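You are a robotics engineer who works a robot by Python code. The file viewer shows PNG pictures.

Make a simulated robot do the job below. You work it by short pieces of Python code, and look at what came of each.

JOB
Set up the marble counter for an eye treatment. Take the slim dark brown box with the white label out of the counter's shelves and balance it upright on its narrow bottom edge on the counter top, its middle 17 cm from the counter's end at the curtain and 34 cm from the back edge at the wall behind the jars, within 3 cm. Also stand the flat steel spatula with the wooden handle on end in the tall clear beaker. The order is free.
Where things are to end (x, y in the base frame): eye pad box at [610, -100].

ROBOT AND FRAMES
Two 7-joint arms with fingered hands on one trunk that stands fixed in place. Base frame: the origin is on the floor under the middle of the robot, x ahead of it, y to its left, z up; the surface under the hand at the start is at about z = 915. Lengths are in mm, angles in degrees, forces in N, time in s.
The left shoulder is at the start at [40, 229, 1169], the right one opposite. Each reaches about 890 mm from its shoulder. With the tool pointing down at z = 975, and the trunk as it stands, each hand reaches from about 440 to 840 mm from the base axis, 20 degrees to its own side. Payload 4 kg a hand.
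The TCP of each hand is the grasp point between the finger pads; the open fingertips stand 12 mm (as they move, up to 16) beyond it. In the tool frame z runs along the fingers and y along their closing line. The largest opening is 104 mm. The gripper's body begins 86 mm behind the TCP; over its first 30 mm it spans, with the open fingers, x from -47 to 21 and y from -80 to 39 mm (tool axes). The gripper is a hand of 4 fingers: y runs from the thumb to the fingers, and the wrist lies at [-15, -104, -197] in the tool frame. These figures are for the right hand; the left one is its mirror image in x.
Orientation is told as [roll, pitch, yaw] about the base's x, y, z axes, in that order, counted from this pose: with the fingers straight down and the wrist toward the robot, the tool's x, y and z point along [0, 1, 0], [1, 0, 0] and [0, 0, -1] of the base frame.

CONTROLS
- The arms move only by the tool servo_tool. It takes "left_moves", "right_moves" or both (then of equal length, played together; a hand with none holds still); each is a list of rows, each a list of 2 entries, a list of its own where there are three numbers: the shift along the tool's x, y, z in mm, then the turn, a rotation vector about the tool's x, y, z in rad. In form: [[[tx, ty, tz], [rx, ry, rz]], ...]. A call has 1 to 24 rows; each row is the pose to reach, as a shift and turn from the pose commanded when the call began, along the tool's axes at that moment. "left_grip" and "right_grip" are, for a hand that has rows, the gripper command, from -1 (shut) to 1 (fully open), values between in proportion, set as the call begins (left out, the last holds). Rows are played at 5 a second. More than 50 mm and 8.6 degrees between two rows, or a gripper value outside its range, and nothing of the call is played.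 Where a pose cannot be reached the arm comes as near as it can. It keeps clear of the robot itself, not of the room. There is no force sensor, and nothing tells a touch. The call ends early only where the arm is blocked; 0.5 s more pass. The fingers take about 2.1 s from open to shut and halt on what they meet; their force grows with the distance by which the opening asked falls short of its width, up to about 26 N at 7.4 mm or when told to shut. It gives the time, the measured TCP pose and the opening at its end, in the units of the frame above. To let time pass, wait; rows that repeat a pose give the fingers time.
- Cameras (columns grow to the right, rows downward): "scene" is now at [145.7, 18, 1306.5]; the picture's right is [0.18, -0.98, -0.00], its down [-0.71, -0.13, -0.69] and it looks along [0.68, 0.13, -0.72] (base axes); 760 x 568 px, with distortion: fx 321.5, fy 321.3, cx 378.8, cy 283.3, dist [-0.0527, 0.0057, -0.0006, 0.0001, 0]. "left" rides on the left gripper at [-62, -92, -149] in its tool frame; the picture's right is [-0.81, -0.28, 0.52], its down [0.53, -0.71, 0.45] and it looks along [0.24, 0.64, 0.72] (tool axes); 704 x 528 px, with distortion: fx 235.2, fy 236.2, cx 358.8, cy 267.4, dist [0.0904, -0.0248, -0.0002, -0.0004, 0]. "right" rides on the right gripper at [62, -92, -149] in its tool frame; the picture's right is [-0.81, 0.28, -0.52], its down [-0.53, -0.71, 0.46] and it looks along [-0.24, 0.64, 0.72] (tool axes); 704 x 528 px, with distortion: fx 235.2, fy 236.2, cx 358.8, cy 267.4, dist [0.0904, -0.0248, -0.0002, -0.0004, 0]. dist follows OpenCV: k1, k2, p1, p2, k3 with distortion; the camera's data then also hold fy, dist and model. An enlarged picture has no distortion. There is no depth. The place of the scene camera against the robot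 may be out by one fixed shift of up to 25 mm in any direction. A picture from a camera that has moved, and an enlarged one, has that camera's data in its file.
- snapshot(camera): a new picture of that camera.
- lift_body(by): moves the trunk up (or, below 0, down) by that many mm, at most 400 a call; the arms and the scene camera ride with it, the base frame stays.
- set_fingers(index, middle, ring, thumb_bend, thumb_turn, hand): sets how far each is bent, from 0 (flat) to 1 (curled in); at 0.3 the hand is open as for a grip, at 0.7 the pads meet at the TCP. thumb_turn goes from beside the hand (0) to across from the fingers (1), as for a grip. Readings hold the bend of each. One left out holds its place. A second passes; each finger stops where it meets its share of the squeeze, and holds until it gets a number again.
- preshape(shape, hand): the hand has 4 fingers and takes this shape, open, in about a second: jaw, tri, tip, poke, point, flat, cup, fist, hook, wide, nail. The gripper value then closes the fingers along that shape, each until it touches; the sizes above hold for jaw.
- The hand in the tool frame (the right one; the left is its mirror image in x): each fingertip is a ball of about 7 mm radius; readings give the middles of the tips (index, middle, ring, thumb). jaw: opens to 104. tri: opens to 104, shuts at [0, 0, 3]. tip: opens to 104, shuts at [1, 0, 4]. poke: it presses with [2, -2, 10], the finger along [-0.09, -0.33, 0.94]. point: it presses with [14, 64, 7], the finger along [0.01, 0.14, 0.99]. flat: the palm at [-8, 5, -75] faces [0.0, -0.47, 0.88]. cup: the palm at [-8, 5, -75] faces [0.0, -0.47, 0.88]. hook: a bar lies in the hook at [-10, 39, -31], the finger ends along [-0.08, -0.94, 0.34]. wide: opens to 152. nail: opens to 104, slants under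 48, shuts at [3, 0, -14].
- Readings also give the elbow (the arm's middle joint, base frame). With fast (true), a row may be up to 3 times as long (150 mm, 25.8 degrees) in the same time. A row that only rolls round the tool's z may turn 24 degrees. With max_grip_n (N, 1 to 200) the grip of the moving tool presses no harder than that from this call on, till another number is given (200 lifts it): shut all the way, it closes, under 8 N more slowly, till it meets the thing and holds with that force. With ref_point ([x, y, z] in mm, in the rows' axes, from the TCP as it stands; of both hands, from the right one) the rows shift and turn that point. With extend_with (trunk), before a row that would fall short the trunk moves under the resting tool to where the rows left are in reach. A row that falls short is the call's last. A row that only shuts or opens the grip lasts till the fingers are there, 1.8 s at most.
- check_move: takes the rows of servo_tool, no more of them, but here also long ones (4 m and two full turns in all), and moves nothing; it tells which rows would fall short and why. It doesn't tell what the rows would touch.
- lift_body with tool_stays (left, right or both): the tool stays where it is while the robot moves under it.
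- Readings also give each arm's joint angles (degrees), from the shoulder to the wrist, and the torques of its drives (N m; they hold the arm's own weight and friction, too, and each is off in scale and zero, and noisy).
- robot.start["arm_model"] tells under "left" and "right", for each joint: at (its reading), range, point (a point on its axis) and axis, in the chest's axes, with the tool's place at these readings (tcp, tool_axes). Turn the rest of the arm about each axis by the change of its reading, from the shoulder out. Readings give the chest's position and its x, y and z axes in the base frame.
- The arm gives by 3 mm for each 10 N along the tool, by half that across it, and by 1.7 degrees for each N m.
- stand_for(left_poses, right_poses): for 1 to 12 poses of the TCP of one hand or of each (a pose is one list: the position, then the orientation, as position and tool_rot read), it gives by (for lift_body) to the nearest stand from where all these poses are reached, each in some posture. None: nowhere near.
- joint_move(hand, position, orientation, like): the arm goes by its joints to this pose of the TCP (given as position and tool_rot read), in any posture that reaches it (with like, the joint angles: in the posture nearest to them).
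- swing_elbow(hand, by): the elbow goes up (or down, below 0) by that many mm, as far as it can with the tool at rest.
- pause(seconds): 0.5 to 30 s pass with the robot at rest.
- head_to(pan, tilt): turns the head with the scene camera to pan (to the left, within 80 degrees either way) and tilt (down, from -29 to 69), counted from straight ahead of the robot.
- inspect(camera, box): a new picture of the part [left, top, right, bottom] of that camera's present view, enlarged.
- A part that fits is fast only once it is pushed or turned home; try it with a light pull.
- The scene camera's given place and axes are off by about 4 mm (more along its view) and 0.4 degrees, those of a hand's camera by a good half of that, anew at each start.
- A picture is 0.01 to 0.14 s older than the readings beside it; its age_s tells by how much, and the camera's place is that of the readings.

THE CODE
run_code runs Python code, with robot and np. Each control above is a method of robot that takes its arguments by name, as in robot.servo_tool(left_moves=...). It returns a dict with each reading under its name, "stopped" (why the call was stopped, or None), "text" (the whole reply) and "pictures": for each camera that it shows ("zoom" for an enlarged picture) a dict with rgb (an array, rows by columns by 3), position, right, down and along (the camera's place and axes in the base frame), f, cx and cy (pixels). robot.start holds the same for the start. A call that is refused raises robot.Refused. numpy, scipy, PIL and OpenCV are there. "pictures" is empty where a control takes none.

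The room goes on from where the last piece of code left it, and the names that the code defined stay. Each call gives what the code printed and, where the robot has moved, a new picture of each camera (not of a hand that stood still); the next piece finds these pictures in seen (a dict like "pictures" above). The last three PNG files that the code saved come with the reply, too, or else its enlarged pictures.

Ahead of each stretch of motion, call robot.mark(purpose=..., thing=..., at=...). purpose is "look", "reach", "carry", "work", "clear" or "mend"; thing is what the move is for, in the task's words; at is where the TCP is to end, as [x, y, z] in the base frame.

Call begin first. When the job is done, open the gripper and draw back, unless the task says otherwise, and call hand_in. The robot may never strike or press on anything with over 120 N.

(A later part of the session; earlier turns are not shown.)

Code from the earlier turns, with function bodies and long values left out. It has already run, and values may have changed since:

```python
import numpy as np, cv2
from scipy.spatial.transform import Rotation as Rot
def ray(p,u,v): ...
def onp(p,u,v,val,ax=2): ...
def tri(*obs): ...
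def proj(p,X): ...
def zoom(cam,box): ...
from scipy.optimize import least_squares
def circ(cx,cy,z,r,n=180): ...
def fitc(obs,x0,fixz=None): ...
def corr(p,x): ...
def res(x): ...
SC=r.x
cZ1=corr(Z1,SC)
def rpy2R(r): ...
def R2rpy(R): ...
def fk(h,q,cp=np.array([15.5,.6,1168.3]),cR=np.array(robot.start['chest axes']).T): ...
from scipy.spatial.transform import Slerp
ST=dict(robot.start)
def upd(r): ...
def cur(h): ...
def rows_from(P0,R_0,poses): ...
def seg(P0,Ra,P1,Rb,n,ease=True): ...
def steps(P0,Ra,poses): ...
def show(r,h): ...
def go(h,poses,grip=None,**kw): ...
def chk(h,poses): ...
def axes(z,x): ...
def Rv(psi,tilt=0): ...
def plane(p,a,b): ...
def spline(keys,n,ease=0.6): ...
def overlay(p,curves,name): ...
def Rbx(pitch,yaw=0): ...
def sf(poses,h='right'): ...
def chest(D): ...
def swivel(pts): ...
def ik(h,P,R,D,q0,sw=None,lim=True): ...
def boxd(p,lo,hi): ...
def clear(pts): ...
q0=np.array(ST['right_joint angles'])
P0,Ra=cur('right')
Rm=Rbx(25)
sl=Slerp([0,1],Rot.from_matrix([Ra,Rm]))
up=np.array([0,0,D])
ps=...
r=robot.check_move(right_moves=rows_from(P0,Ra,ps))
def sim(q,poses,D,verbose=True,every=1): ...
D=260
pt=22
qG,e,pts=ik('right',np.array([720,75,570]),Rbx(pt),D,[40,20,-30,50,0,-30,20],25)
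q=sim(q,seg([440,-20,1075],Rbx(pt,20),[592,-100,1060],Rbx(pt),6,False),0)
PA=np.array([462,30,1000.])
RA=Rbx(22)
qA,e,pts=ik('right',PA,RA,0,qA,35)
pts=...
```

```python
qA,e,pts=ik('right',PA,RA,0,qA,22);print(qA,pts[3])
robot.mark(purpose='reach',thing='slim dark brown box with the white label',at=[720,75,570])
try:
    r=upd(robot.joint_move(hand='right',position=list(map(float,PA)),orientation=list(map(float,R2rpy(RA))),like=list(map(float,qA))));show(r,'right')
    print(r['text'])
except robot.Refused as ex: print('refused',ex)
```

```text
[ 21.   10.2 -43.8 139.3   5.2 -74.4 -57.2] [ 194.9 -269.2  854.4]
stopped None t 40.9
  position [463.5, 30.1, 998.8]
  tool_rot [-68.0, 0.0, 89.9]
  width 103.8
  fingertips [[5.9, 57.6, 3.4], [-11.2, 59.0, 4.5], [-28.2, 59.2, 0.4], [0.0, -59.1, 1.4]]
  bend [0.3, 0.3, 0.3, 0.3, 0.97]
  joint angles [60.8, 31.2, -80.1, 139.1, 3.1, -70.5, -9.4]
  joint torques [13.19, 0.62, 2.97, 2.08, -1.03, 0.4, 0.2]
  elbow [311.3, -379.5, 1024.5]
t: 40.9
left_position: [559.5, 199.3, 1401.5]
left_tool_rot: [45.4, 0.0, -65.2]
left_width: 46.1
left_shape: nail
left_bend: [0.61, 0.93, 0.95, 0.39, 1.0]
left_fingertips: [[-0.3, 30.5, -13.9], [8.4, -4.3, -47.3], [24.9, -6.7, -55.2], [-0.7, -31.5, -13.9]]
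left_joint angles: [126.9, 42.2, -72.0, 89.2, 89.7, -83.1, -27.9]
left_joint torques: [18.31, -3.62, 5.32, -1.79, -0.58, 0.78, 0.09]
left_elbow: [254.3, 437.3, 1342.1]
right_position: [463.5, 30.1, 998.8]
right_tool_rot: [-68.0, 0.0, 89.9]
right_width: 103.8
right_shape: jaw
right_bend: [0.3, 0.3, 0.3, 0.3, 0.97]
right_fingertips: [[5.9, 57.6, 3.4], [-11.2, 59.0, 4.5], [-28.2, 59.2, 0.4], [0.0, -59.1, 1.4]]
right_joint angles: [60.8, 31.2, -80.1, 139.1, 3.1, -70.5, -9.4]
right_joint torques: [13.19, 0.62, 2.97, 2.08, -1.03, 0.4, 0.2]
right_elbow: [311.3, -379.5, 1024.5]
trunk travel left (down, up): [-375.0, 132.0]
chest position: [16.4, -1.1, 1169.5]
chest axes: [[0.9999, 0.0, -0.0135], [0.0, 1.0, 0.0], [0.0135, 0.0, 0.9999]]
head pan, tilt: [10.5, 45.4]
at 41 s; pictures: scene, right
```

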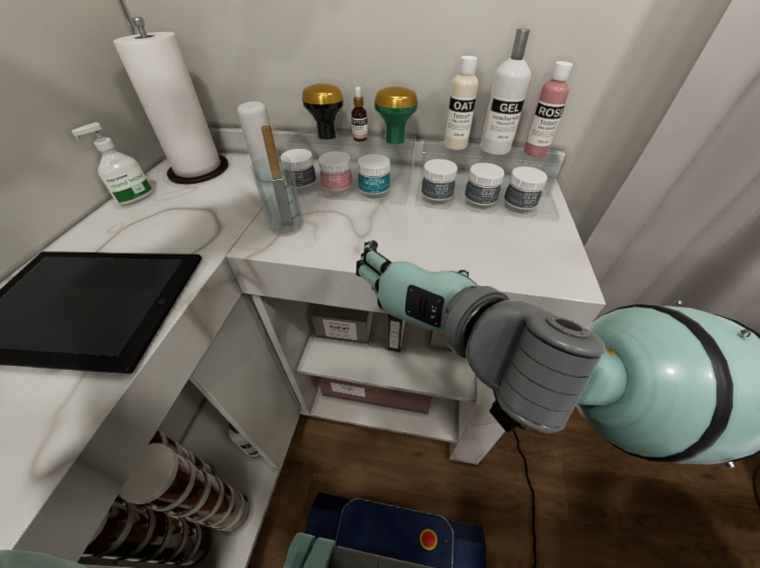

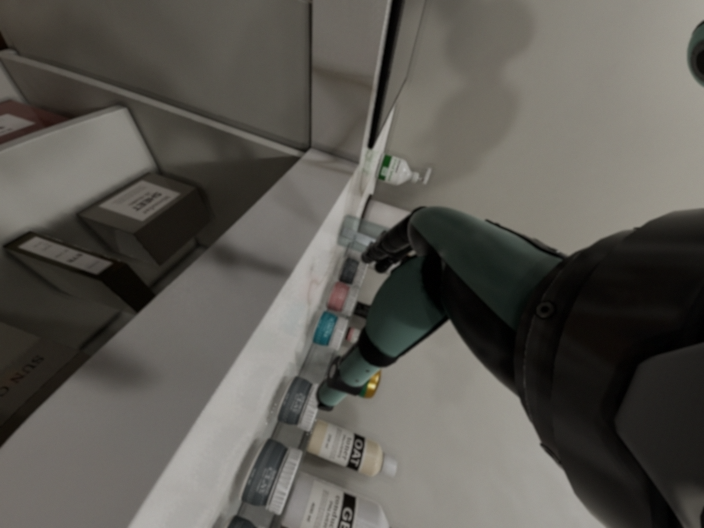

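```python
r=upd(robot.lift_body(by=-230));show(r,'right');print(r['left_position'],r['left_elbow'],r['chest position'],r['chest axes'])
ZS14=zoom('scene',[280,170,500,335]);ZR7=zoom('right',[60,170,340,440])
```

```text
stopped None t 44.3
  position [462.9, 30.9, 770.4]
  tool_rot [-68.0, 0.0, 89.9]
  width 103.8
  fingertips [[5.9, 57.6, 3.4], [-11.2, 59.0, 4.5], [-28.2, 59.2, 0.4], [0.0, -59.1, 1.4]]
  bend [0.3, 0.3, 0.3, 0.3, 0.97]
  joint angles [61.1, 31.2, -80.1, 138.7, 3.3, -70.2, -9.4]
  joint torques [13.16, 1.04, 3.12, 1.6, -1.16, 0.42, 0.3]
  elbow [314.8, -381.0, 796.0]
[558.6, 199.3, 1172.7] [258.3, 439.3, 1112.0] [14.5, 0.4, 939.7] [[0.9999, 0.0, -0.0133], [0.0, 1.0, 0.0], [0.0133, 0.0, 0.9999]]
at 44 s; pictures: scene, right, left, 115_zoom.png, 116_zoom.png
```

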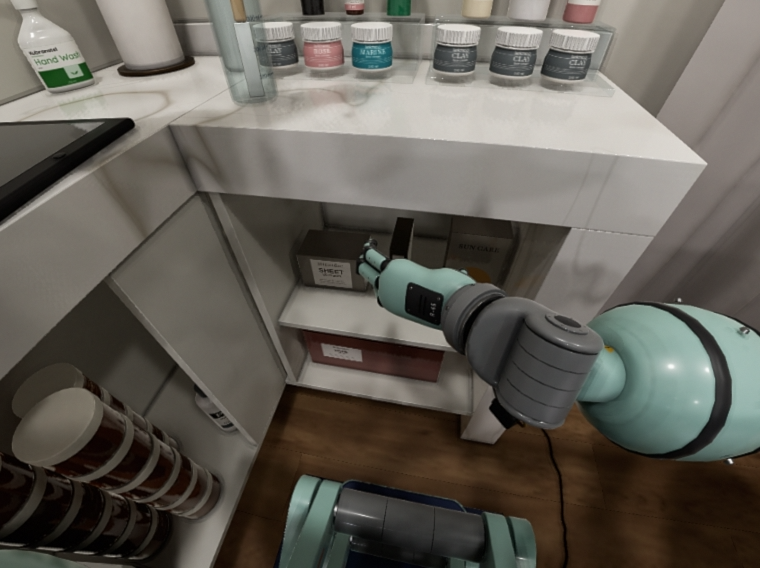

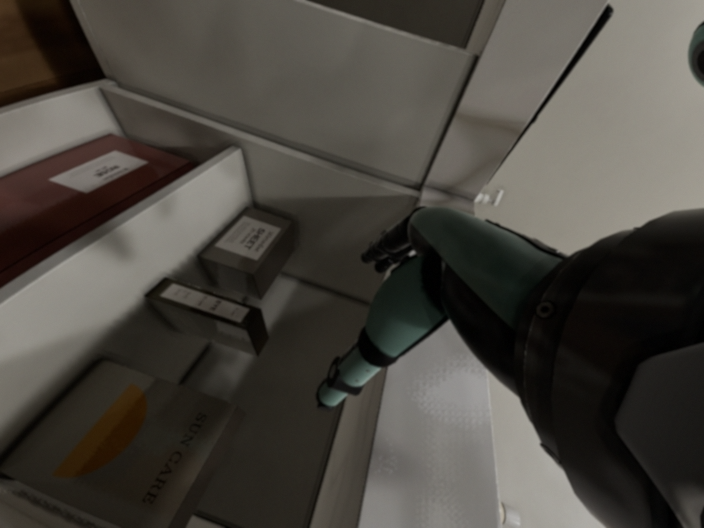

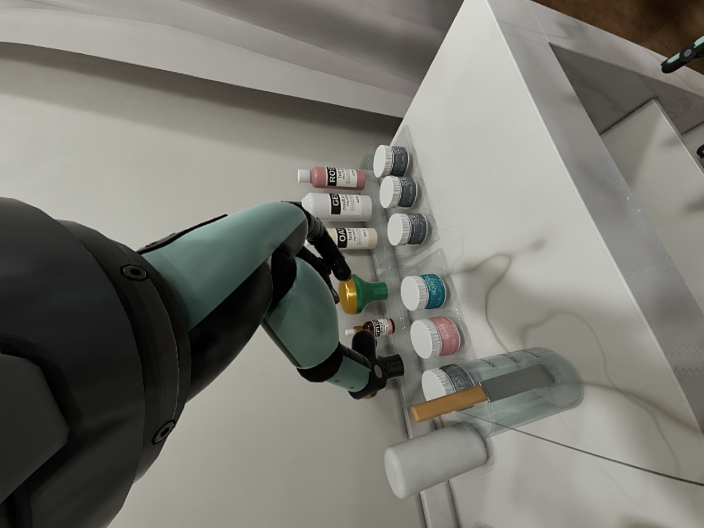

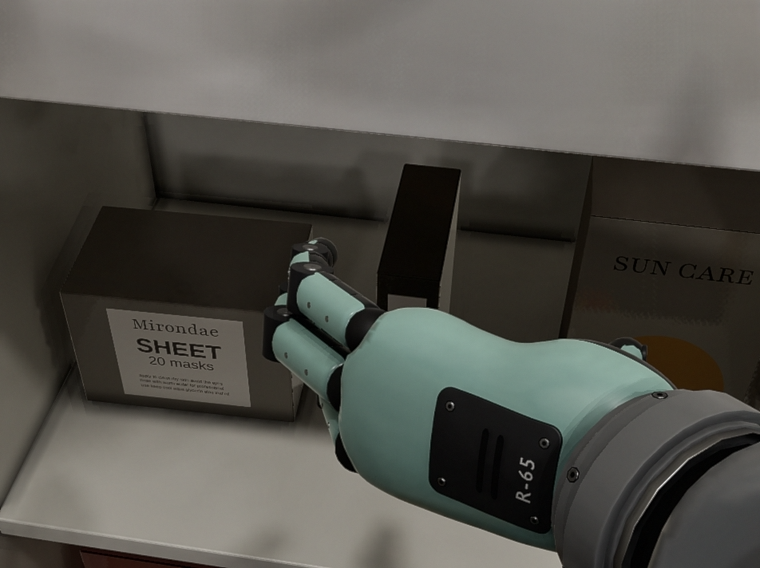

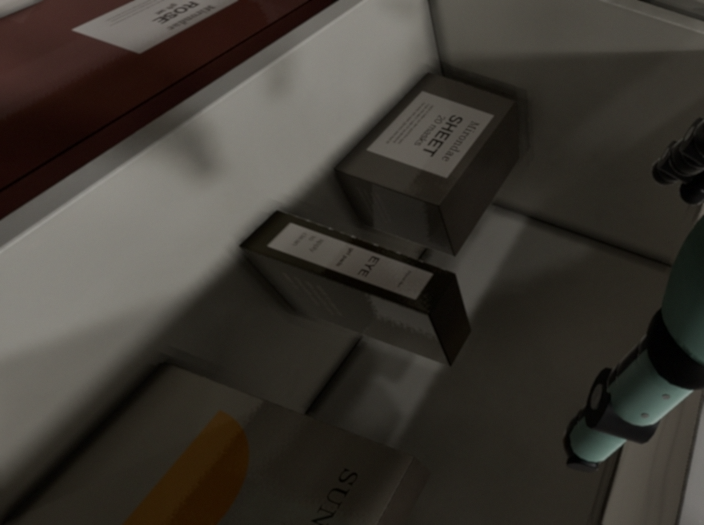

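```python
c=corr(ZS14,SC)
print('top back R',tri((c,461,168),(ZR7,449,365)))
print('top back L',tri((c,404,165),(ZR7,471,329)))
print('top front L',tri((c,378,274),(ZR7,455,274),(cZ1,371,172)))
print('top front R',tri((c,439,279),(ZR7,428,311),(cZ1,427,179)))
print('bot front L',tri((ZR7,277,211),(cZ1,369,299)))
print('bot front R',tri((ZR7,241,245),(cZ1,417,306)))
print('sheet top front R',tri((ZR7,441,203),(cZ1,291,194)),'sheet top back R',tri((ZR7,455,255),(c,312,225)),'bot',tri((ZR7,337,167),(cZ1,296,274),(c,292,420)))
print('sun top front L',tri((ZR7,411,457),(c,590,216)),'bot',tri((ZR7,167,362),(cZ1,529,289)))
print('knee',[onp(corr(seen['scene'],SC),420,500,z) for z in(300,400,500)])
q=np.array(ST['right_joint angles']);P0,Ra=cur('right');print(swivel(fk('right',q,*chest(230))[2]))
sim(q,spline([(0,P0,Ra),(0.45,[505,60,635],RA),(1,[630,75,590],RA)],8)+seg([630,75,590],RA,[720,75,570],RA,3),230)
```

```text
top back R (array([789.7,  58.4, 622.9]), array([3., 3.]))
top back L (array([783.4,  96.4, 625.5]), array([2.1, 2.1]))
top front L (array([669.3,  95.4, 624.7]), array([1.1, 2.3, 1.8]))
top front R (array([670.6,  57.8, 623.7]), array([1.4, 4.9, 3.4]))
bot front L (array([665.3,  94. , 467. ]), array([1.5, 1.5]))
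bot front R (array([664.1,  56.5, 468.7]), array([2.7, 2.7]))
sheet top front R (array([676.7, 157.7, 573.8]), array([3.3, 3.3])) sheet top back R (array([772.5, 160.6, 572.7]), array([2.4, 2.4])) bot (array([674. , 156.1, 471.3]), array([3. , 2.8, 0.3]))
sun top front L (array([705.3, -27.5, 657.4]), array([1.9, 1.9])) bot (array([694.3, -28.3, 471.3]), array([3.2, 3.2]))
knee [array([286.1, -36.5, 300. ]), array([268.7, -29.1, 400. ]), array([251.3, -21.8, 500. ])]
69.55996503923188
[467.8  36.4 744. ] [ 58.2  30.5 -82.2 136.2  -1.3 -68.   -8.8] 0.0 sw 69 E [ 320.7 -377.9  773.7] W [290.3 -67.8 831.8] [163, 163, 380]
[476.3  44.8 704.3] [ 54.3  29.8 -84.6 130.9  -7.4 -63.1  -7.5] 0.0 sw 67 E [ 309.7 -374.   754.1] W [298.9 -59.5 792.2] [165, 162, 353]
[490.3  54.1 660.9] [ 50.8  28.5 -86.2 123.6 -13.  -57.1  -5.4] 0.0 sw 66 E [ 299.8 -366.7  735.9] W [313.  -50.3 748.8] [168, 157, 324]
[513.2  62.3 625.7] [ 48.9  26.7 -86.5 115.4 -16.4 -50.8  -3.3] 0.0 sw 66 E [ 296.  -356.5  725. ] W [335.9 -42.2 713.5] [165, 144, 296]
[545.   67.9 605.1] [ 49.1  24.6 -85.9 107.2 -17.1 -44.8  -1.7] 0.0 sw 67 E [ 300.5 -344.8  723.4] W [367.8 -36.6 693. ] [152, 123, 265]
[579.7  71.5 595.6] [ 50.6  22.5 -85.2  99.6 -16.3 -39.3  -0.8] 0.0 sw 68 E [ 309.4 -332.8  727.6] W [402.5 -33.  683.5] [133, 99, 236]
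[610.   73.7 591.7] [ 52.4  20.5 -84.8  93.1 -15.1 -34.8  -0.3] 0.0 sw 69 E [ 318.4 -321.4  733.5] W [432.8 -30.7 679.6] [115, 78, 217]
[630.  75. 590.] [ 53.6  19.1 -84.6  88.6 -14.4 -31.8  -0. ] 0.0 sw 70 E [ 324.4 -313.   737.7] W [452.7 -29.4 677.9] [103, 64, 207]
[656.7  75.  584.1] [ 54.6  17.  -84.1  81.8 -14.1 -27.2   0.6] 0.0 sw 71 E [ 330.5 -300.6  741.2] W [479.4 -29.4 671.9] [92, 47, 191]
[693.3  75.  575.9] [ 55.9  13.3 -83.2  71.3 -14.3 -20.3   1.3] 0.0 sw 71 E [ 338.4 -278.9  745.6] W [516.1 -29.4 663.8] [79, 27, 173]
[720.  75. 570.] [ 56.7   9.9 -82.   62.3 -15.  -14.6   1.8] 0.0 sw 71 E [ 343.2 -258.4  748.6] W [542.7 -29.4 657.9] [72, 16, 163]
at 44 s; pictures: none, as the robot has not moved
```

```python
cs=corr(seen['scene'],SC)
P,T=cur('right');W=P+T@np.array([-15,-104,-197]);E=np.array(ST['right_elbow']);print(W,E,np.linalg.norm(W-E))
u=(E-W)/np.linalg.norm(E-W)
for uv in[(600,320),(640,304),(680,303),(720,315),(755,332),(600,435),(640,455),(690,462),(731,465),(755,455)]:
    o,d=ray(cs,*uv);n=np.cross(u,d);n/=np.linalg.norm(n)
    A=np.array([u,-d,n]).T;t=np.linalg.solve(A,o-W);print(uv,t)
for sw in(50,35,20):
    qq,e,pts=ik('right',P,T,230,q,sw);print('sw',sw,pts[3])
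    sim(qq,spline([(0,P0,Ra),(0.45,[505,60,635],RA),(1,[630,75,590],RA)],8)+seg([630,75,590],RA,[715,75,575],RA,3),230,every=20)
```

```text
[285.7 -72.8 858.1] [ 314.8 -381.   796. ] 315.7495220063618
(600, 320) [ 38.8 283.   41.9]
(640, 304) [ 64.1 296.9  59.4]
(680, 303) [ 94.5 317.5  66.3]
(720, 315) [133.2 347.8  64.1]
(755, 332) [173.4 381.7  57. ]
(600, 435) [ 46.9 288.4 -40.3]
(640, 455) [ 76.7 307.5 -49.9]
(690, 462) [119.4 339.3 -50.4]
(731, 465) [157.8 370.  -49. ]
(755, 455) [186.3 394.5 -39.7]
sw 50 [ 280.5 -351.1  705.8]
[467.8  36.4 744. ] [ 39.6  25.6 -64.7 136.2   0.5 -67.9 -28.6] 0.0 sw 49 E [ 268.  -353.   695.3] W [290.3 -67.8 831.8] [185, 183, 367]
[715.  75. 575.] [ 50.6   9.4 -70.6  64.8   0.6 -15.4 -24.6] 0.0 sw 59 E [ 325.4 -256.8  723.8] W [537.7 -29.5 662.8] [82, 24, 168]
sw 35 [ 236.4 -312.   655.5]
[467.8  36.4 744. ] [ 27.4  18.8 -53.3 136.2   2.  -68.2 -43.9] 0.0 sw 35 E [ 221.5 -316.6  647.9] W [290.3 -67.8 831.8] [193, 200, 362]
[715.  75. 575.] [ 46.1   7.4 -61.9  64.8  11.5 -15.9 -44.1] 0.0 sw 49 E [ 311.1 -246.9  706. ] W [537.7 -29.5 662.8] [88, 30, 168]
sw 20 [ 189.7 -260.6  621.1]
[467.8  36.4 744. ] [ 17.2  10.  -43.9 136.2   3.3 -68.8 -59.2] 0.0 sw 20 E [ 173.4 -267.9  615.5] W [290.3 -67.8 831.8] [193, 212, 371]
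[715.  75. 575.] [ 41.6   4.5 -52.5  64.8  21.4 -17.6 -63.3] 0.0 sw 39 E [ 295.5 -232.2  689.3] W [537.7 -29.5 662.8] [95, 38, 168]
at 44 s; pictures: none, as the robot has not moved
```

```python
P0,Ra=cur('right')
ps=spline([(0,P0,Ra),(0.45,[505,60,640],RA),(1,[620,75,598],RA)],11)
print(steps(P0,Ra,ps));
r=go('right',ps,grip=0.46)
ZR8=zoom('right',[100,170,420,450]);ZS15=zoom('scene',[320,190,470,330])
```

```text
(np.float64(32.89196314602394), np.float64(0.024857531494159976))
stopped None t 47.6
  position [619.4, 73.9, 597.3]
  tool_rot [-68.0, 0.0, 89.9]
  width 77.7
  fingertips [[6.3, 45.5, 3.8], [-10.7, 45.4, 4.0], [-27.1, 46.4, -0.2], [0.3, -46.6, 2.7]]
  bend [0.41, 0.41, 0.41, 0.4, 0.99]
  joint angles [53.2, 19.9, -84.0, 91.4, -13.2, -33.6, -1.7]
  joint torques [15.95, -1.41, 3.58, 2.59, -0.68, 0.11, 0.27]
  elbow [311.4, -317.2, 741.3]
at 48 s; pictures: scene, right, 119_zoom.png, 120_zoom.png
```

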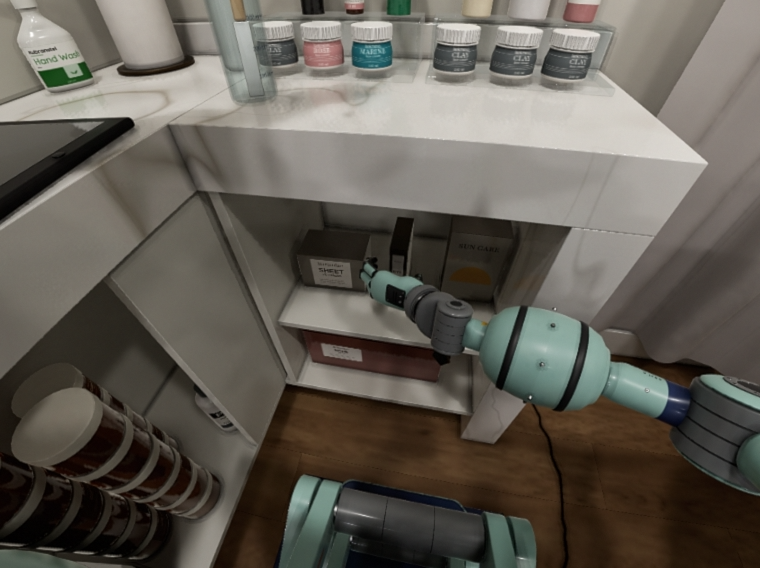

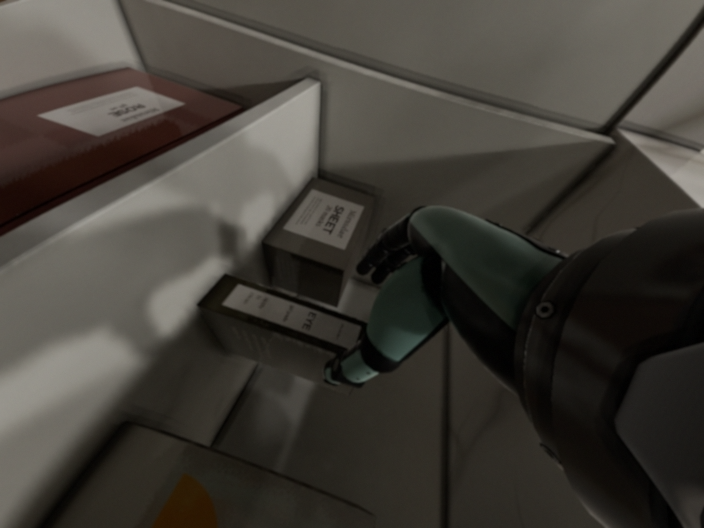

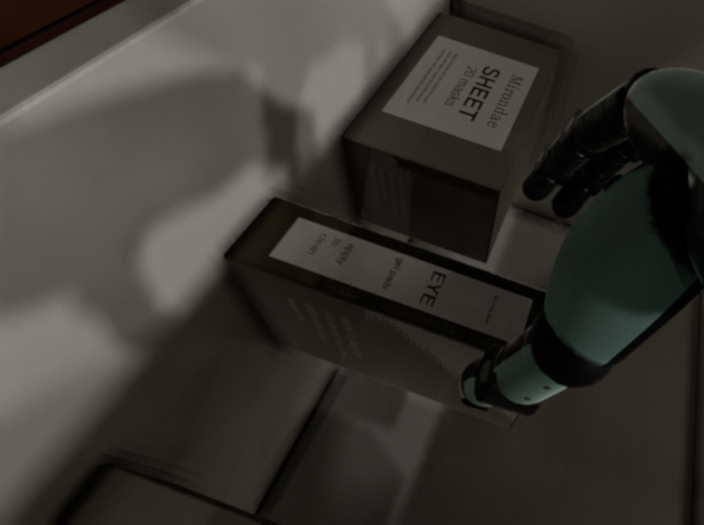

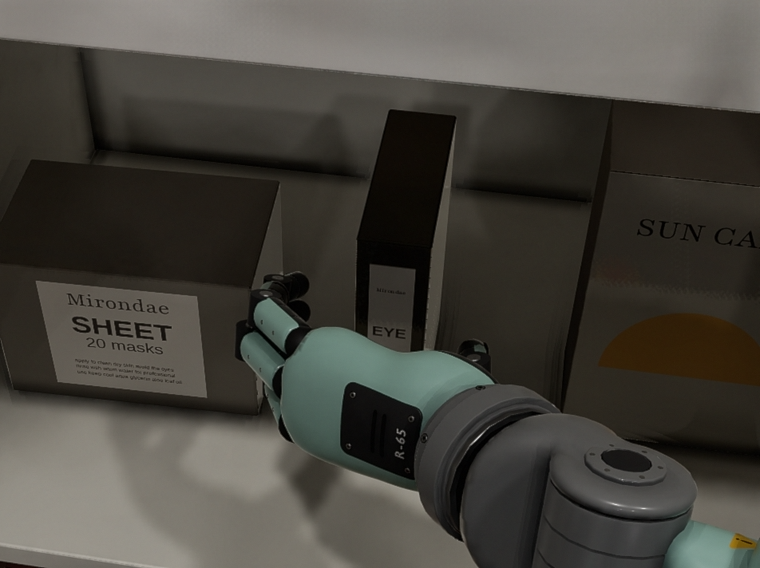

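```python
c15=corr(ZS15,SC);c14=corr(ZS14,SC)
print('bot front L',tri((ZR7,277,211),(ZR8,274,198)),'R',tri((ZR7,241,245),(ZR8,224,257)))
print('label',tri((ZR7,290,223),(ZR8,298,217)),tri((ZR7,268,244),(ZR8,269,256)),tri((ZR7,434,274),(ZR8,533,298),(c15,370,264)))
print('top back R',tri((ZR7,449,365),(ZR8,511,428)),tri((c15,456,115),(ZR8,511,428)))
print('bot back R',onp(ZR8,279,345,56,1))
print('sheet',tri((ZR7,441,203),(ZR8,500,191)),tri((ZR7,337,167),(ZR8,343,136)))
P,T=cur('right');print(proj(c15,[P+T@np.array(f) for f in ST['right_fingertips']]),proj(ZR8,[P+T@np.array(f) for f in ST['right_fingertips']]))
def corners(b):
    x,y,z,d,w,h,a=b;R=Rot.from_euler('z',a,degrees=True).as_matrix()
    return {f'{n1}{n2}{n3}':np.array([x,y,z])+R@np.array([i*d,j*w/2,k*h]) for n1,i in(('f',0),('b',1)) for n2,j in(('L',1),('R',-1)) for n3,k in(('B',0),('T',1))}
OB=[(ZR7,'fLB',277,211),(ZR7,'fRB',241,245),(ZR7,'fLT',455,274),(ZR7,'fRT',428,311),(ZR7,'bRT',449,365),(ZR7,'bLT',471,329),
(ZR8,'fLB',274,198),(ZR8,'fRB',224,257),(ZR8,'bRT',511,428),(ZR8,'bRB',279,345),
(cZ1,'fLB',369,299),(cZ1,'fRB',417,306),(cZ1,'fLT',371,172),(cZ1,'fRT',427,179),
(c15,'fLT',357,240),(c15,'fRT',432,248),(c15,'bLT',388,110),(c15,'bRT',456,115)]
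def rb(b):
    C=corners(b);o=[]
    for p,k,u,v in OB:
        oo,d=ray(p,u,v);o+=list(np.cross(C[k]-oo,d)*(1 if p in() else 1))
    return o
r=least_squares(rb,[670,75,460,117,39,160,0]);BX=r.x;print(BX,np.linalg.norm(r.fun.reshape(-1,3),axis=1))
```

```text
bot front L (array([672.9,  99.2, 459.3]), array([0.3, 0.3])) R (array([675.4,  62.3, 457.7]), array([0.6, 0.6]))
label (array([670.8,  92.2, 478.2]), array([0.3, 0.3])) (array([670. ,  68.3, 479. ]), array([0.7, 0.7])) (array([667.7,  90.2, 608.5]), array([1.4, 2.4, 2.9]))
top back R (array([782.2,  59.5, 623.6]), array([0.2, 0.2])) (array([788. ,  58.3, 624.6]), array([2.7, 2.7]))
bot back R [773.5  56.  465.4]
sheet (array([686.5, 166.3, 567.1]), array([0.9, 0.9])) (array([688.5, 167.7, 457.1]), array([0.2, 0.2]))
[[294.1 344.5]
 [296.3 314. ]
 [294.7 286.7]
 [472.1 357.2]] [[532.6 190.8]
 [561.3 210.3]
 [594.1 222.9]
 [474.5 396. ]]
[668.9  76.6 462.4 115.9  38.1 162.3   0.5] [1.5 3.1 1.8 4.7 2.2 2.1 1.4 1.7 1.9 1.6 2.4 3.1 2.4 3.7 1.  2.3 2.  3.8]
at 48 s; pictures: none, as the robot has not moved
```

```python
P0,Ra=cur('right')
G=np.array([714,77.5,580.])
ps=spline([(0,P0,Ra),(0.4,[657,77,589],RA),(1,G,RA)],7)
r=go('right',ps)
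P,T=cur('right');W=P+T@np.array([-15,-104,-197]);E=np.array(ST['right_elbow']);u=(E-W)/np.linalg.norm(E-W)
print('bulb to leg',min(boxd(W+u*s,[531,-270,0],[950,-167,915])-rr for s,rr in[(70,54),(105,59),(150,55),(180,48)]))
ZR9=zoom('right',[170,170,490,450]);ZS16=zoom('scene',[330,190,470,320])
```

```text
stopped None t 49.5
  position [715.2, 79.6, 581.8]
  tool_rot [-68.0, 0.0, 89.9]
  width 77.7
  fingertips [[6.3, 45.5, 3.8], [-10.7, 45.4, 4.0], [-27.1, 46.4, -0.2], [0.3, -46.6, 2.7]]
  bend [0.41, 0.41, 0.41, 0.4, 0.99]
  joint angles [57.3, 10.5, -82.1, 65.0, -11.4, -16.6, -1.4]
  joint torques [18.4, -1.82, 2.97, 2.84, -0.27, 0.18, 0.29]
  elbow [330.7, -262.5, 759.0]
bulb to leg 30.228531500454153
at 50 s; pictures: scene, right, 123_zoom.png, 124_zoom.png
```

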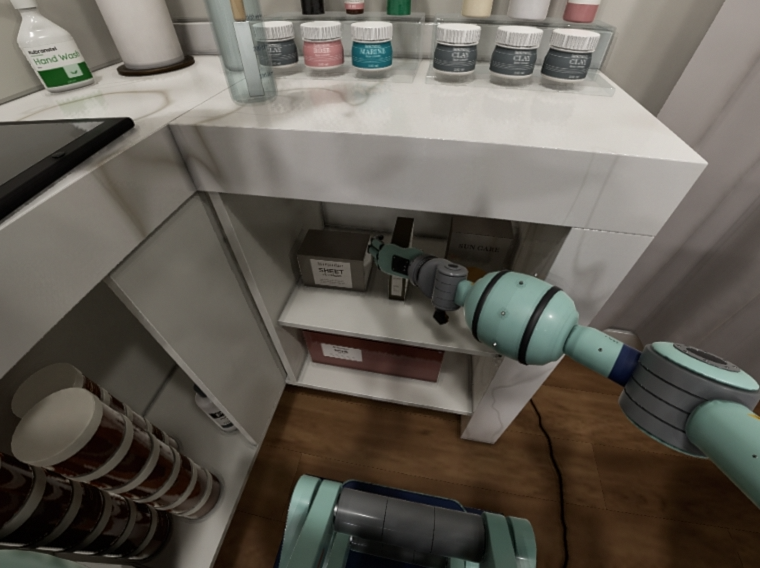

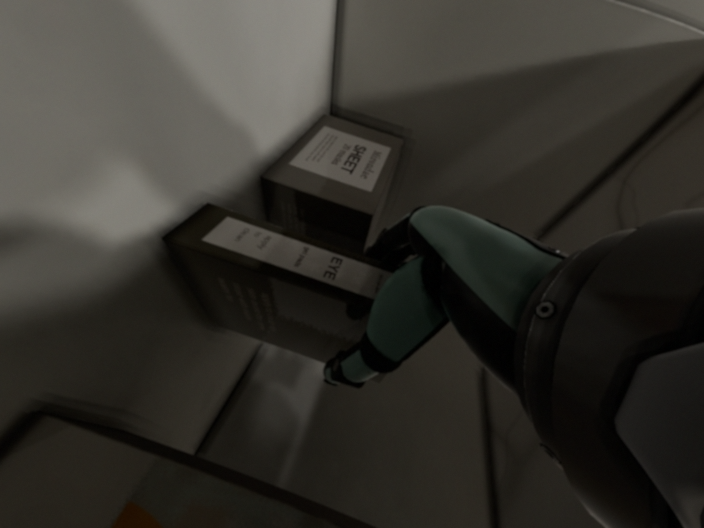

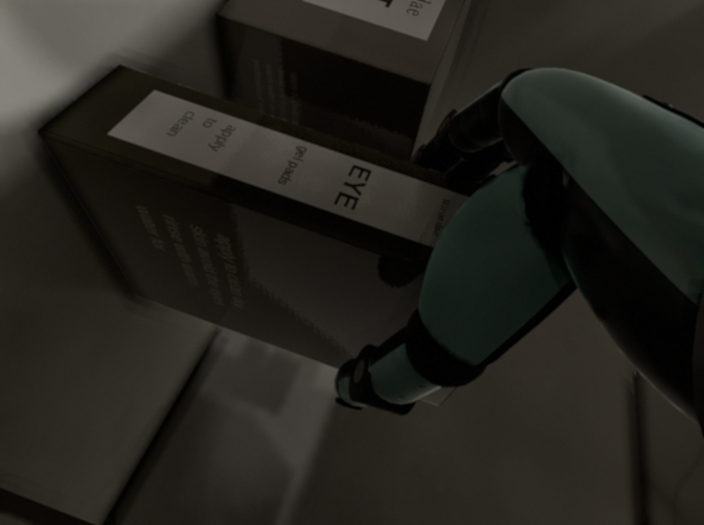

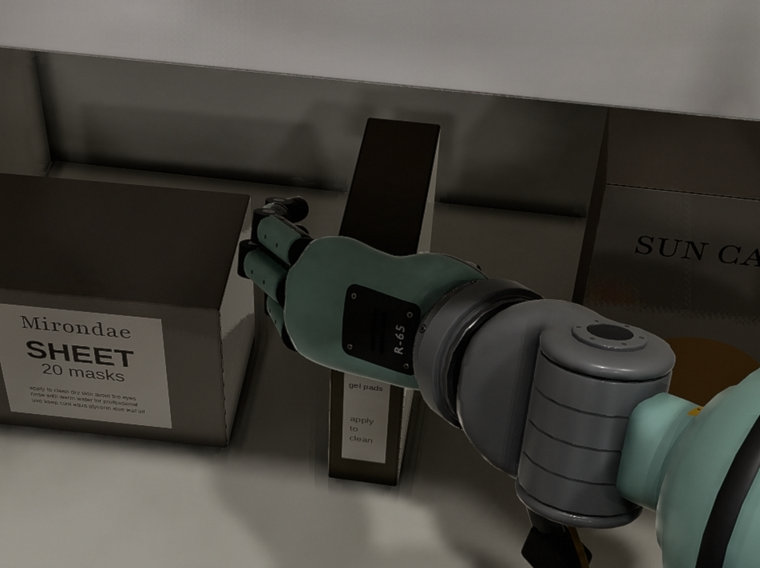

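```python
c16=corr(ZS16,SC)
print('bot front L',tri((ZR9,120,66),(ZR8,274,198),(ZR7,277,211)),'R',tri((ZR9,39,132),(ZR8,224,257),(ZR7,241,245)))
print('with scene L',tri((ZR9,120,66),(c16,329,477)),'R',tri((ZR9,39,132),(c16,396,485)))
print('top back',tri((c16,440,124),(ZR9,437,405)),onp(c16,368,118,624),onp(c16,440,124,624))
print(proj(c16,[P+T@np.array(f) for f in ST['right_fingertips']]))
```

```text
bot front L (array([674.9, 100.1, 458. ]), array([0.2, 0.4, 0.4])) R (array([677.5,  62.9, 456.1]), array([0.4, 0.6, 0.7]))
with scene L (array([667.8,  93.9, 464.5]), array([0.7, 0.7])) R (array([665.7,  55.5, 467.3]), array([0.3, 0.3]))
top back (array([790.4,  57.5, 623.1]), array([1.8, 1.8])) [789.1  95.  624. ] [790.3  55.8 624. ]
[[290.  266.7]
 [292.3 236.4]
 [291.1 208.6]
 [462.2 276.8]]
at 50 s; pictures: none, as the robot has not moved
```

```python
r=upd(robot.servo_tool(right_moves=[[[0,-2,0],[0,0,0]]]*6,right_grip=-0.42,max_grip_n=16));show(r,'right')
ZR10=zoom('right',[150,170,470,450]);ZS17=zoom('scene',[330,190,470,320])
```

```text
stopped None t 51.9
  position [713.9, 75.5, 581.5]
  tool_rot [-68.0, 0.1, 89.9]
  width 32.6
  fingertips [[5.5, 23.4, 4.4], [-10.9, 23.9, 4.4], [-28.4, 23.4, -0.2], [0.6, -26.7, 2.9]]
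  bend [0.57, 0.58, 0.58, 0.56, 1.0]
  joint angles [57.5, 10.9, -82.3, 65.2, -11.1, -16.5, -1.4]
  joint torques [19.8, -1.93, 3.23, 2.83, -0.4, 0.18, 0.27]
  elbow [333.7, -263.4, 756.7]
at 52 s; pictures: scene, right, 127_zoom.png, 128_zoom.png
```

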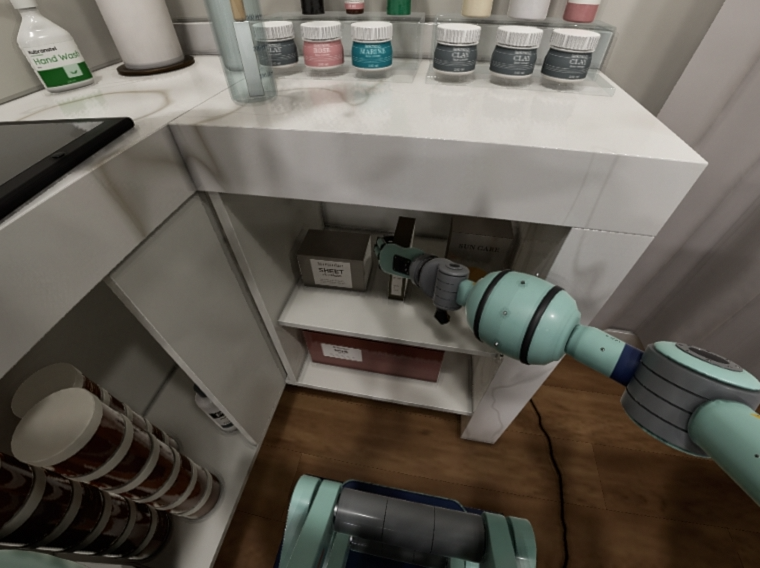

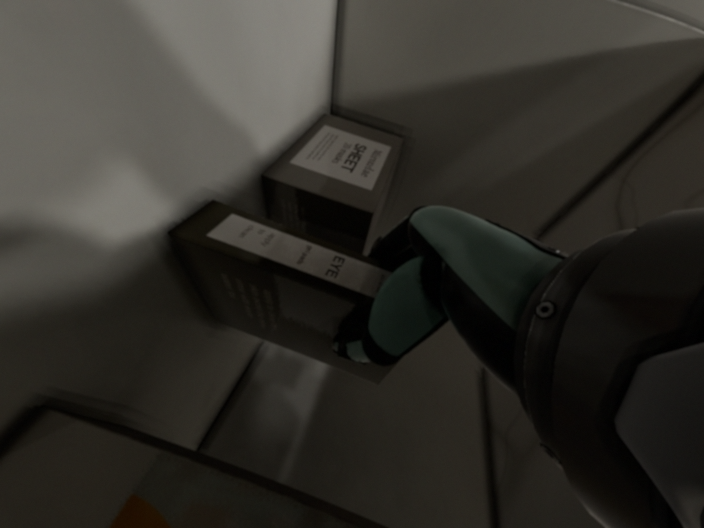

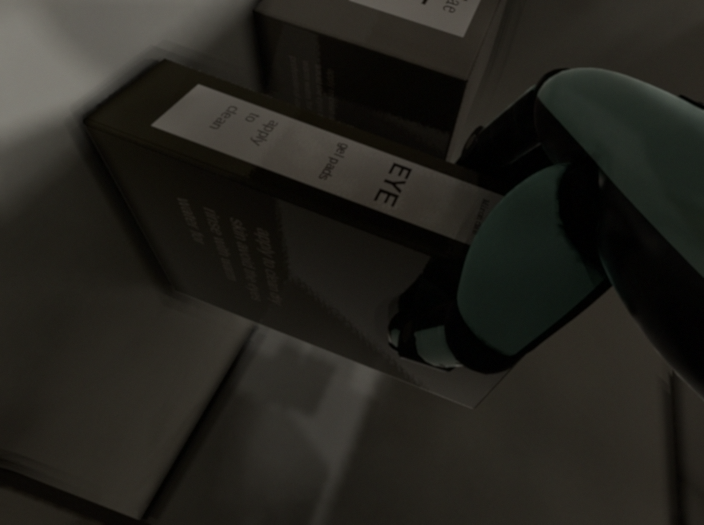

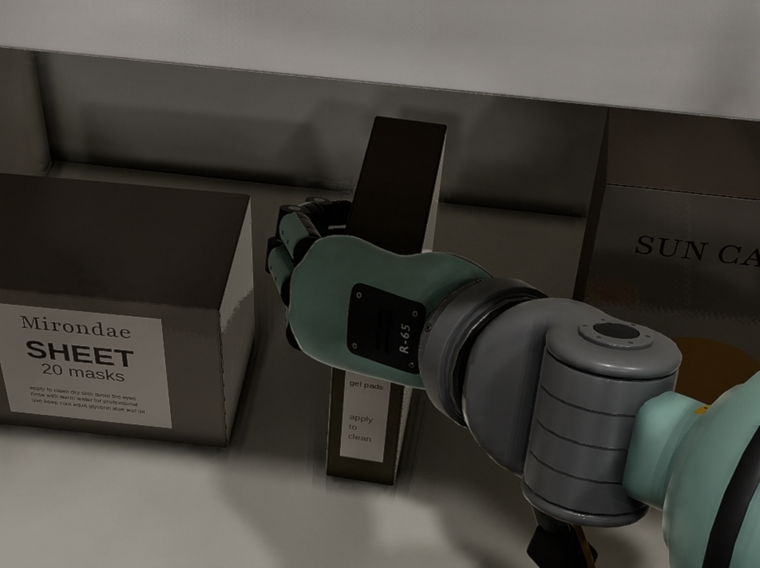

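```python
robot.mark(purpose='carry',thing='slim dark brown box with the white label',at=[596,-100,1035])
Pg,Tg=cur('right')
ps=[(Pg+np.array(d),Tg) for d in([0,0,6],[-3,0,15],[-14,0,22],[-32,0,26],[-52,0,28],[-68,0,29])]
r=go('right',ps)
ZR11=zoom('right',[150,170,470,450]);ZS18=zoom('scene',[330,190,470,320])
```

```text
stopped None t 53.8
  position [645.9, 76.0, 611.1]
  tool_rot [-68.0, 0.1, 89.9]
  width 32.4
  fingertips [[5.5, 23.4, 4.4], [-10.9, 23.9, 4.4], [-27.5, 23.2, 0.6], [0.2, -27.3, 3.0]]
  bend [0.58, 0.57, 0.58, 0.56, 1.0]
  joint angles [57.4, 18.7, -85.5, 87.4, -10.1, -31.3, -0.8]
  joint torques [18.79, -2.13, 4.62, 2.77, -0.69, 0.37, 0.17]
  elbow [323.6, -311.4, 757.6]
at 54 s; pictures: scene, right, 131_zoom.png, 132_zoom.png
```

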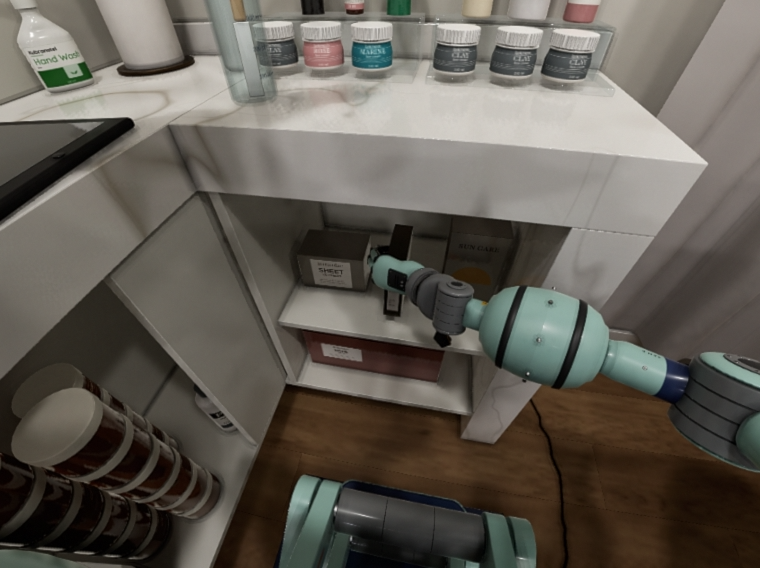

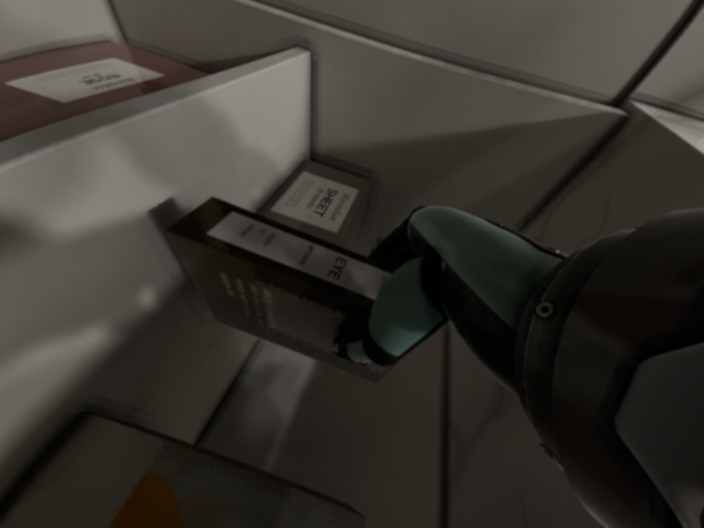

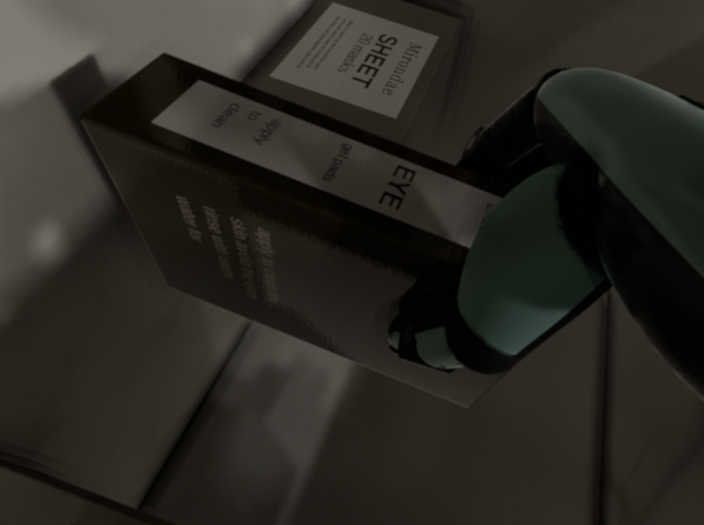

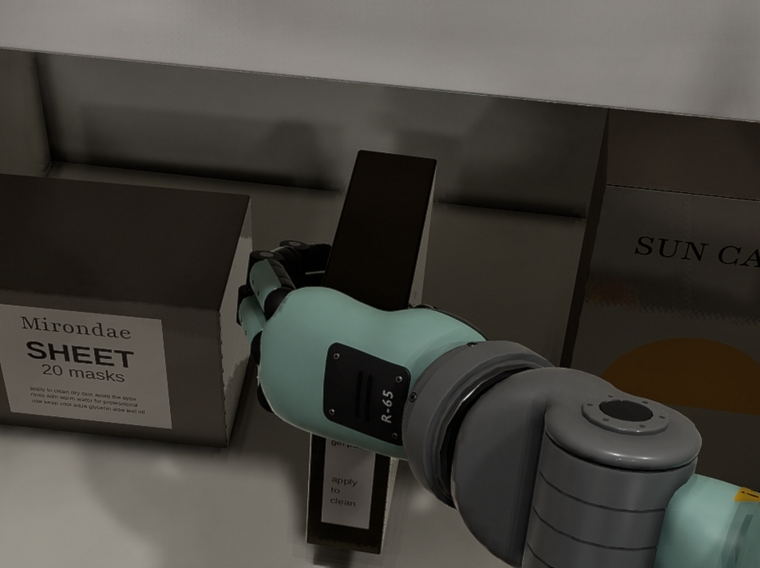

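```python
P0,Ra=cur('right');q=np.array(ST['right_joint angles'])
Ro=Rbx(22,10)
sl=Slerp([0,1],Rot.from_matrix([Ra,Ro]))
ps=spline([(0,P0,Ra),(0.4,[520,76,630],sl(.2).as_matrix()),(0.72,[442,74,680],sl(.7).as_matrix()),(1,[425,70,755],Ro)],13)
print(steps(P0,Ra,ps))
q=sim(q,ps,230,every=2)
CT={k:Tg.T@(v-Pg) for k,v in corners([670,75.5,461,117,38,163,0]).items()}
for p,R in ps[4:]: print(p,'backtop',p+R@CT['bLT'],p+R@CT['bRT'])
chk('right',ps)
sim(q,seg([425,70,1065],Ro,[598,-100,1055],RA,6,False),-80)
```

```text
(np.float64(30.99105846031486), np.float64(1.6885533289163184))
[632.8  76.  612.1] [ 56.8  19.7 -85.6  90.9 -10.5 -33.7  -1. ] 0.0 sw 72 E [ 334.1 -316.5  753.1] W [455.6 -28.5 700.1] [86, 59, 226]
[590.4  76.2 616. ] [ 54.5  22.1 -86.2  99.8 -12.3 -39.7  -1.4] 0.0 sw 71 E [ 323.3 -330.7  744.5] W [414.  -29.7 704. ] [111, 87, 248]
[534.6  76.1 625.9] [ 52.1  24.6 -87.4 110.7 -14.2 -47.2  -2.4] 0.0 sw 69 E [ 310.6 -345.   735.7] W [360.  -32.6 713.9] [145, 124, 285]
[477.3  75.4 648.2] [ 51.3  27.  -89.2 122.1 -14.1 -53.8  -4.7] 0.0 sw 67 E [ 303.2 -358.5  734.7] W [308.  -41.6 736.2] [172, 159, 319]
[439.1  73.8 684.9] [ 53.6  28.5 -89.7 131.5 -10.4 -59.   -7.4] 0.0 sw 68 E [ 308.4 -366.5  746.6] W [276.5 -52.2 772.8] [182, 176, 351]
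[427.4  71.6 726.4] [ 58.2  28.8 -87.8 137.1  -3.5 -62.8  -9.1] 0.0 sw 69 E [ 322.8 -368.3  768.8] W [268.7 -59.3 814.3] [175, 170, 377]
[425.  70. 755.] [ 61.9  28.9 -85.7 139.7   2.  -64.5  -9.7] 0.0 sw 71 E [ 333.5 -368.9  787.6] W [268.6 -63.6 842.8] [162, 161, 395]
[534.6  76.1 625.9] backtop [607.2  97.  668.4] [608.2  59.1 668.4]
[505.1  75.9 635.2] backtop [577.2  98.2 677.7] [579.   60.3 677.6]
[477.3  75.4 648.2] backtop [548.8  99.8 690.8] [551.6  61.9 690.7]
[454.5  74.7 665. ] backtop [525.2 101.1 707.6] [529.1  63.3 707.5]
[439.1  73.8 684.9] backtop [509.2 101.9 727.4] [514.1  64.2 727.4]
[431.1  72.7 706.2] backtop [500.7 102.  748.8] [506.2  64.4 748.7]
[427.4  71.6 726.4] backtop [496.6 101.8 768.9] [502.6  64.3 768.9]
[425.8  70.6 743.2] backtop [494.7 101.6 785.7] [501.1  64.1 785.7]
[425.  70. 755.] backtop [493.6 101.5 797.5] [500.3  64.  797.5]
every row is in reach
right fingertips at the last pose, as now bent (base frame): [[422.0, 91.0, 747.0], [428.0, 93.0, 763.0], [431.0, 93.0, 779.0], [432.0, 43.0, 753.0]]
[ 453.8   41.7 1063.3] [ 62.8  34.7 -84.4 138.2   3.9 -58.8  -9.6] 0.0 sw 74 E [ 322.2 -400.4 1110. ] W [ 293.6  -87.4 1151.2] [250, 250, 669]
[ 482.7   13.3 1061.7] [ 63.7  39.9 -83.3 136.    5.7 -53.1  -9.6] 0.0 sw 76 E [ 309.8 -426.7 1122.3] W [ 318.7 -111.  1149.5] [245, 245, 671]
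[ 511.5  -15.  1060. ] [ 64.6  44.3 -82.5 133.1   7.6 -47.4  -9.9] 0.0 sw 78 E [ 297.7 -447.8 1133.9] W [ 344.  -134.5 1147.8] [240, 240, 672]
[ 540.3  -43.3 1058.3] [ 65.7  47.8 -82.  129.5   9.5 -42.  -10.4] 0.0 sw 81 E [ 287.  -464.  1144.6] W [ 369.4 -157.9 1146.2] [234, 234, 673]
[ 569.2  -71.7 1056.7] [ 66.9  50.6 -82.  125.3  11.6 -36.7 -11.1] 0.0 sw 83 E [ 278.6 -475.9 1154.1] W [ 395.  -181.2 1144.5] [219, 219, 668]
[ 598. -100. 1055.] [ 68.3  52.5 -82.4 120.6  13.8 -31.8 -12.2] 0.0 sw 84 E [ 272.8 -484.1 1162.9] W [ 420.7 -204.5 1142.8] [205, 205, 662]
at 54 s; pictures: scene
```

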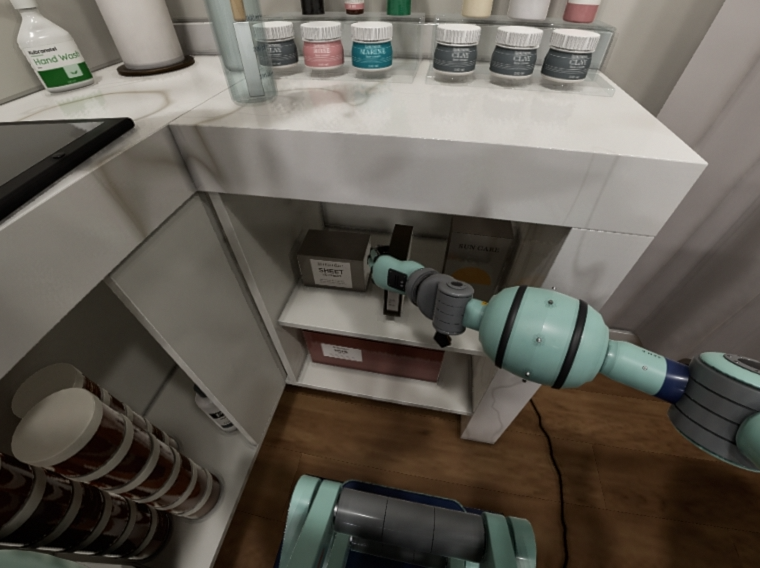

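```python
r=go('right',ps)
ZR12=zoom('right',[150,170,470,450]);ZS19=zoom('scene',[280,170,480,400])
```

```text
stopped None t 57.4
  position [424.9, 68.7, 753.8]
  tool_rot [-67.8, -0.1, 100.2]
  width 32.9
  fingertips [[5.5, 23.4, 4.4], [-10.9, 23.9, 4.4], [-27.2, 23.7, -0.1], [1.0, -25.7, 2.9]]
  bend [0.57, 0.58, 0.58, 0.56, 1.0]
  joint angles [61.8, 29.5, -85.6, 139.3, 2.4, -63.5, -9.9]
  joint torques [13.05, -0.34, 3.45, 2.35, -1.45, 0.52, 0.17]
  elbow [316.0, -370.5, 794.5]
at 57 s; pictures: scene, right, 137_zoom.png, 138_zoom.png
```

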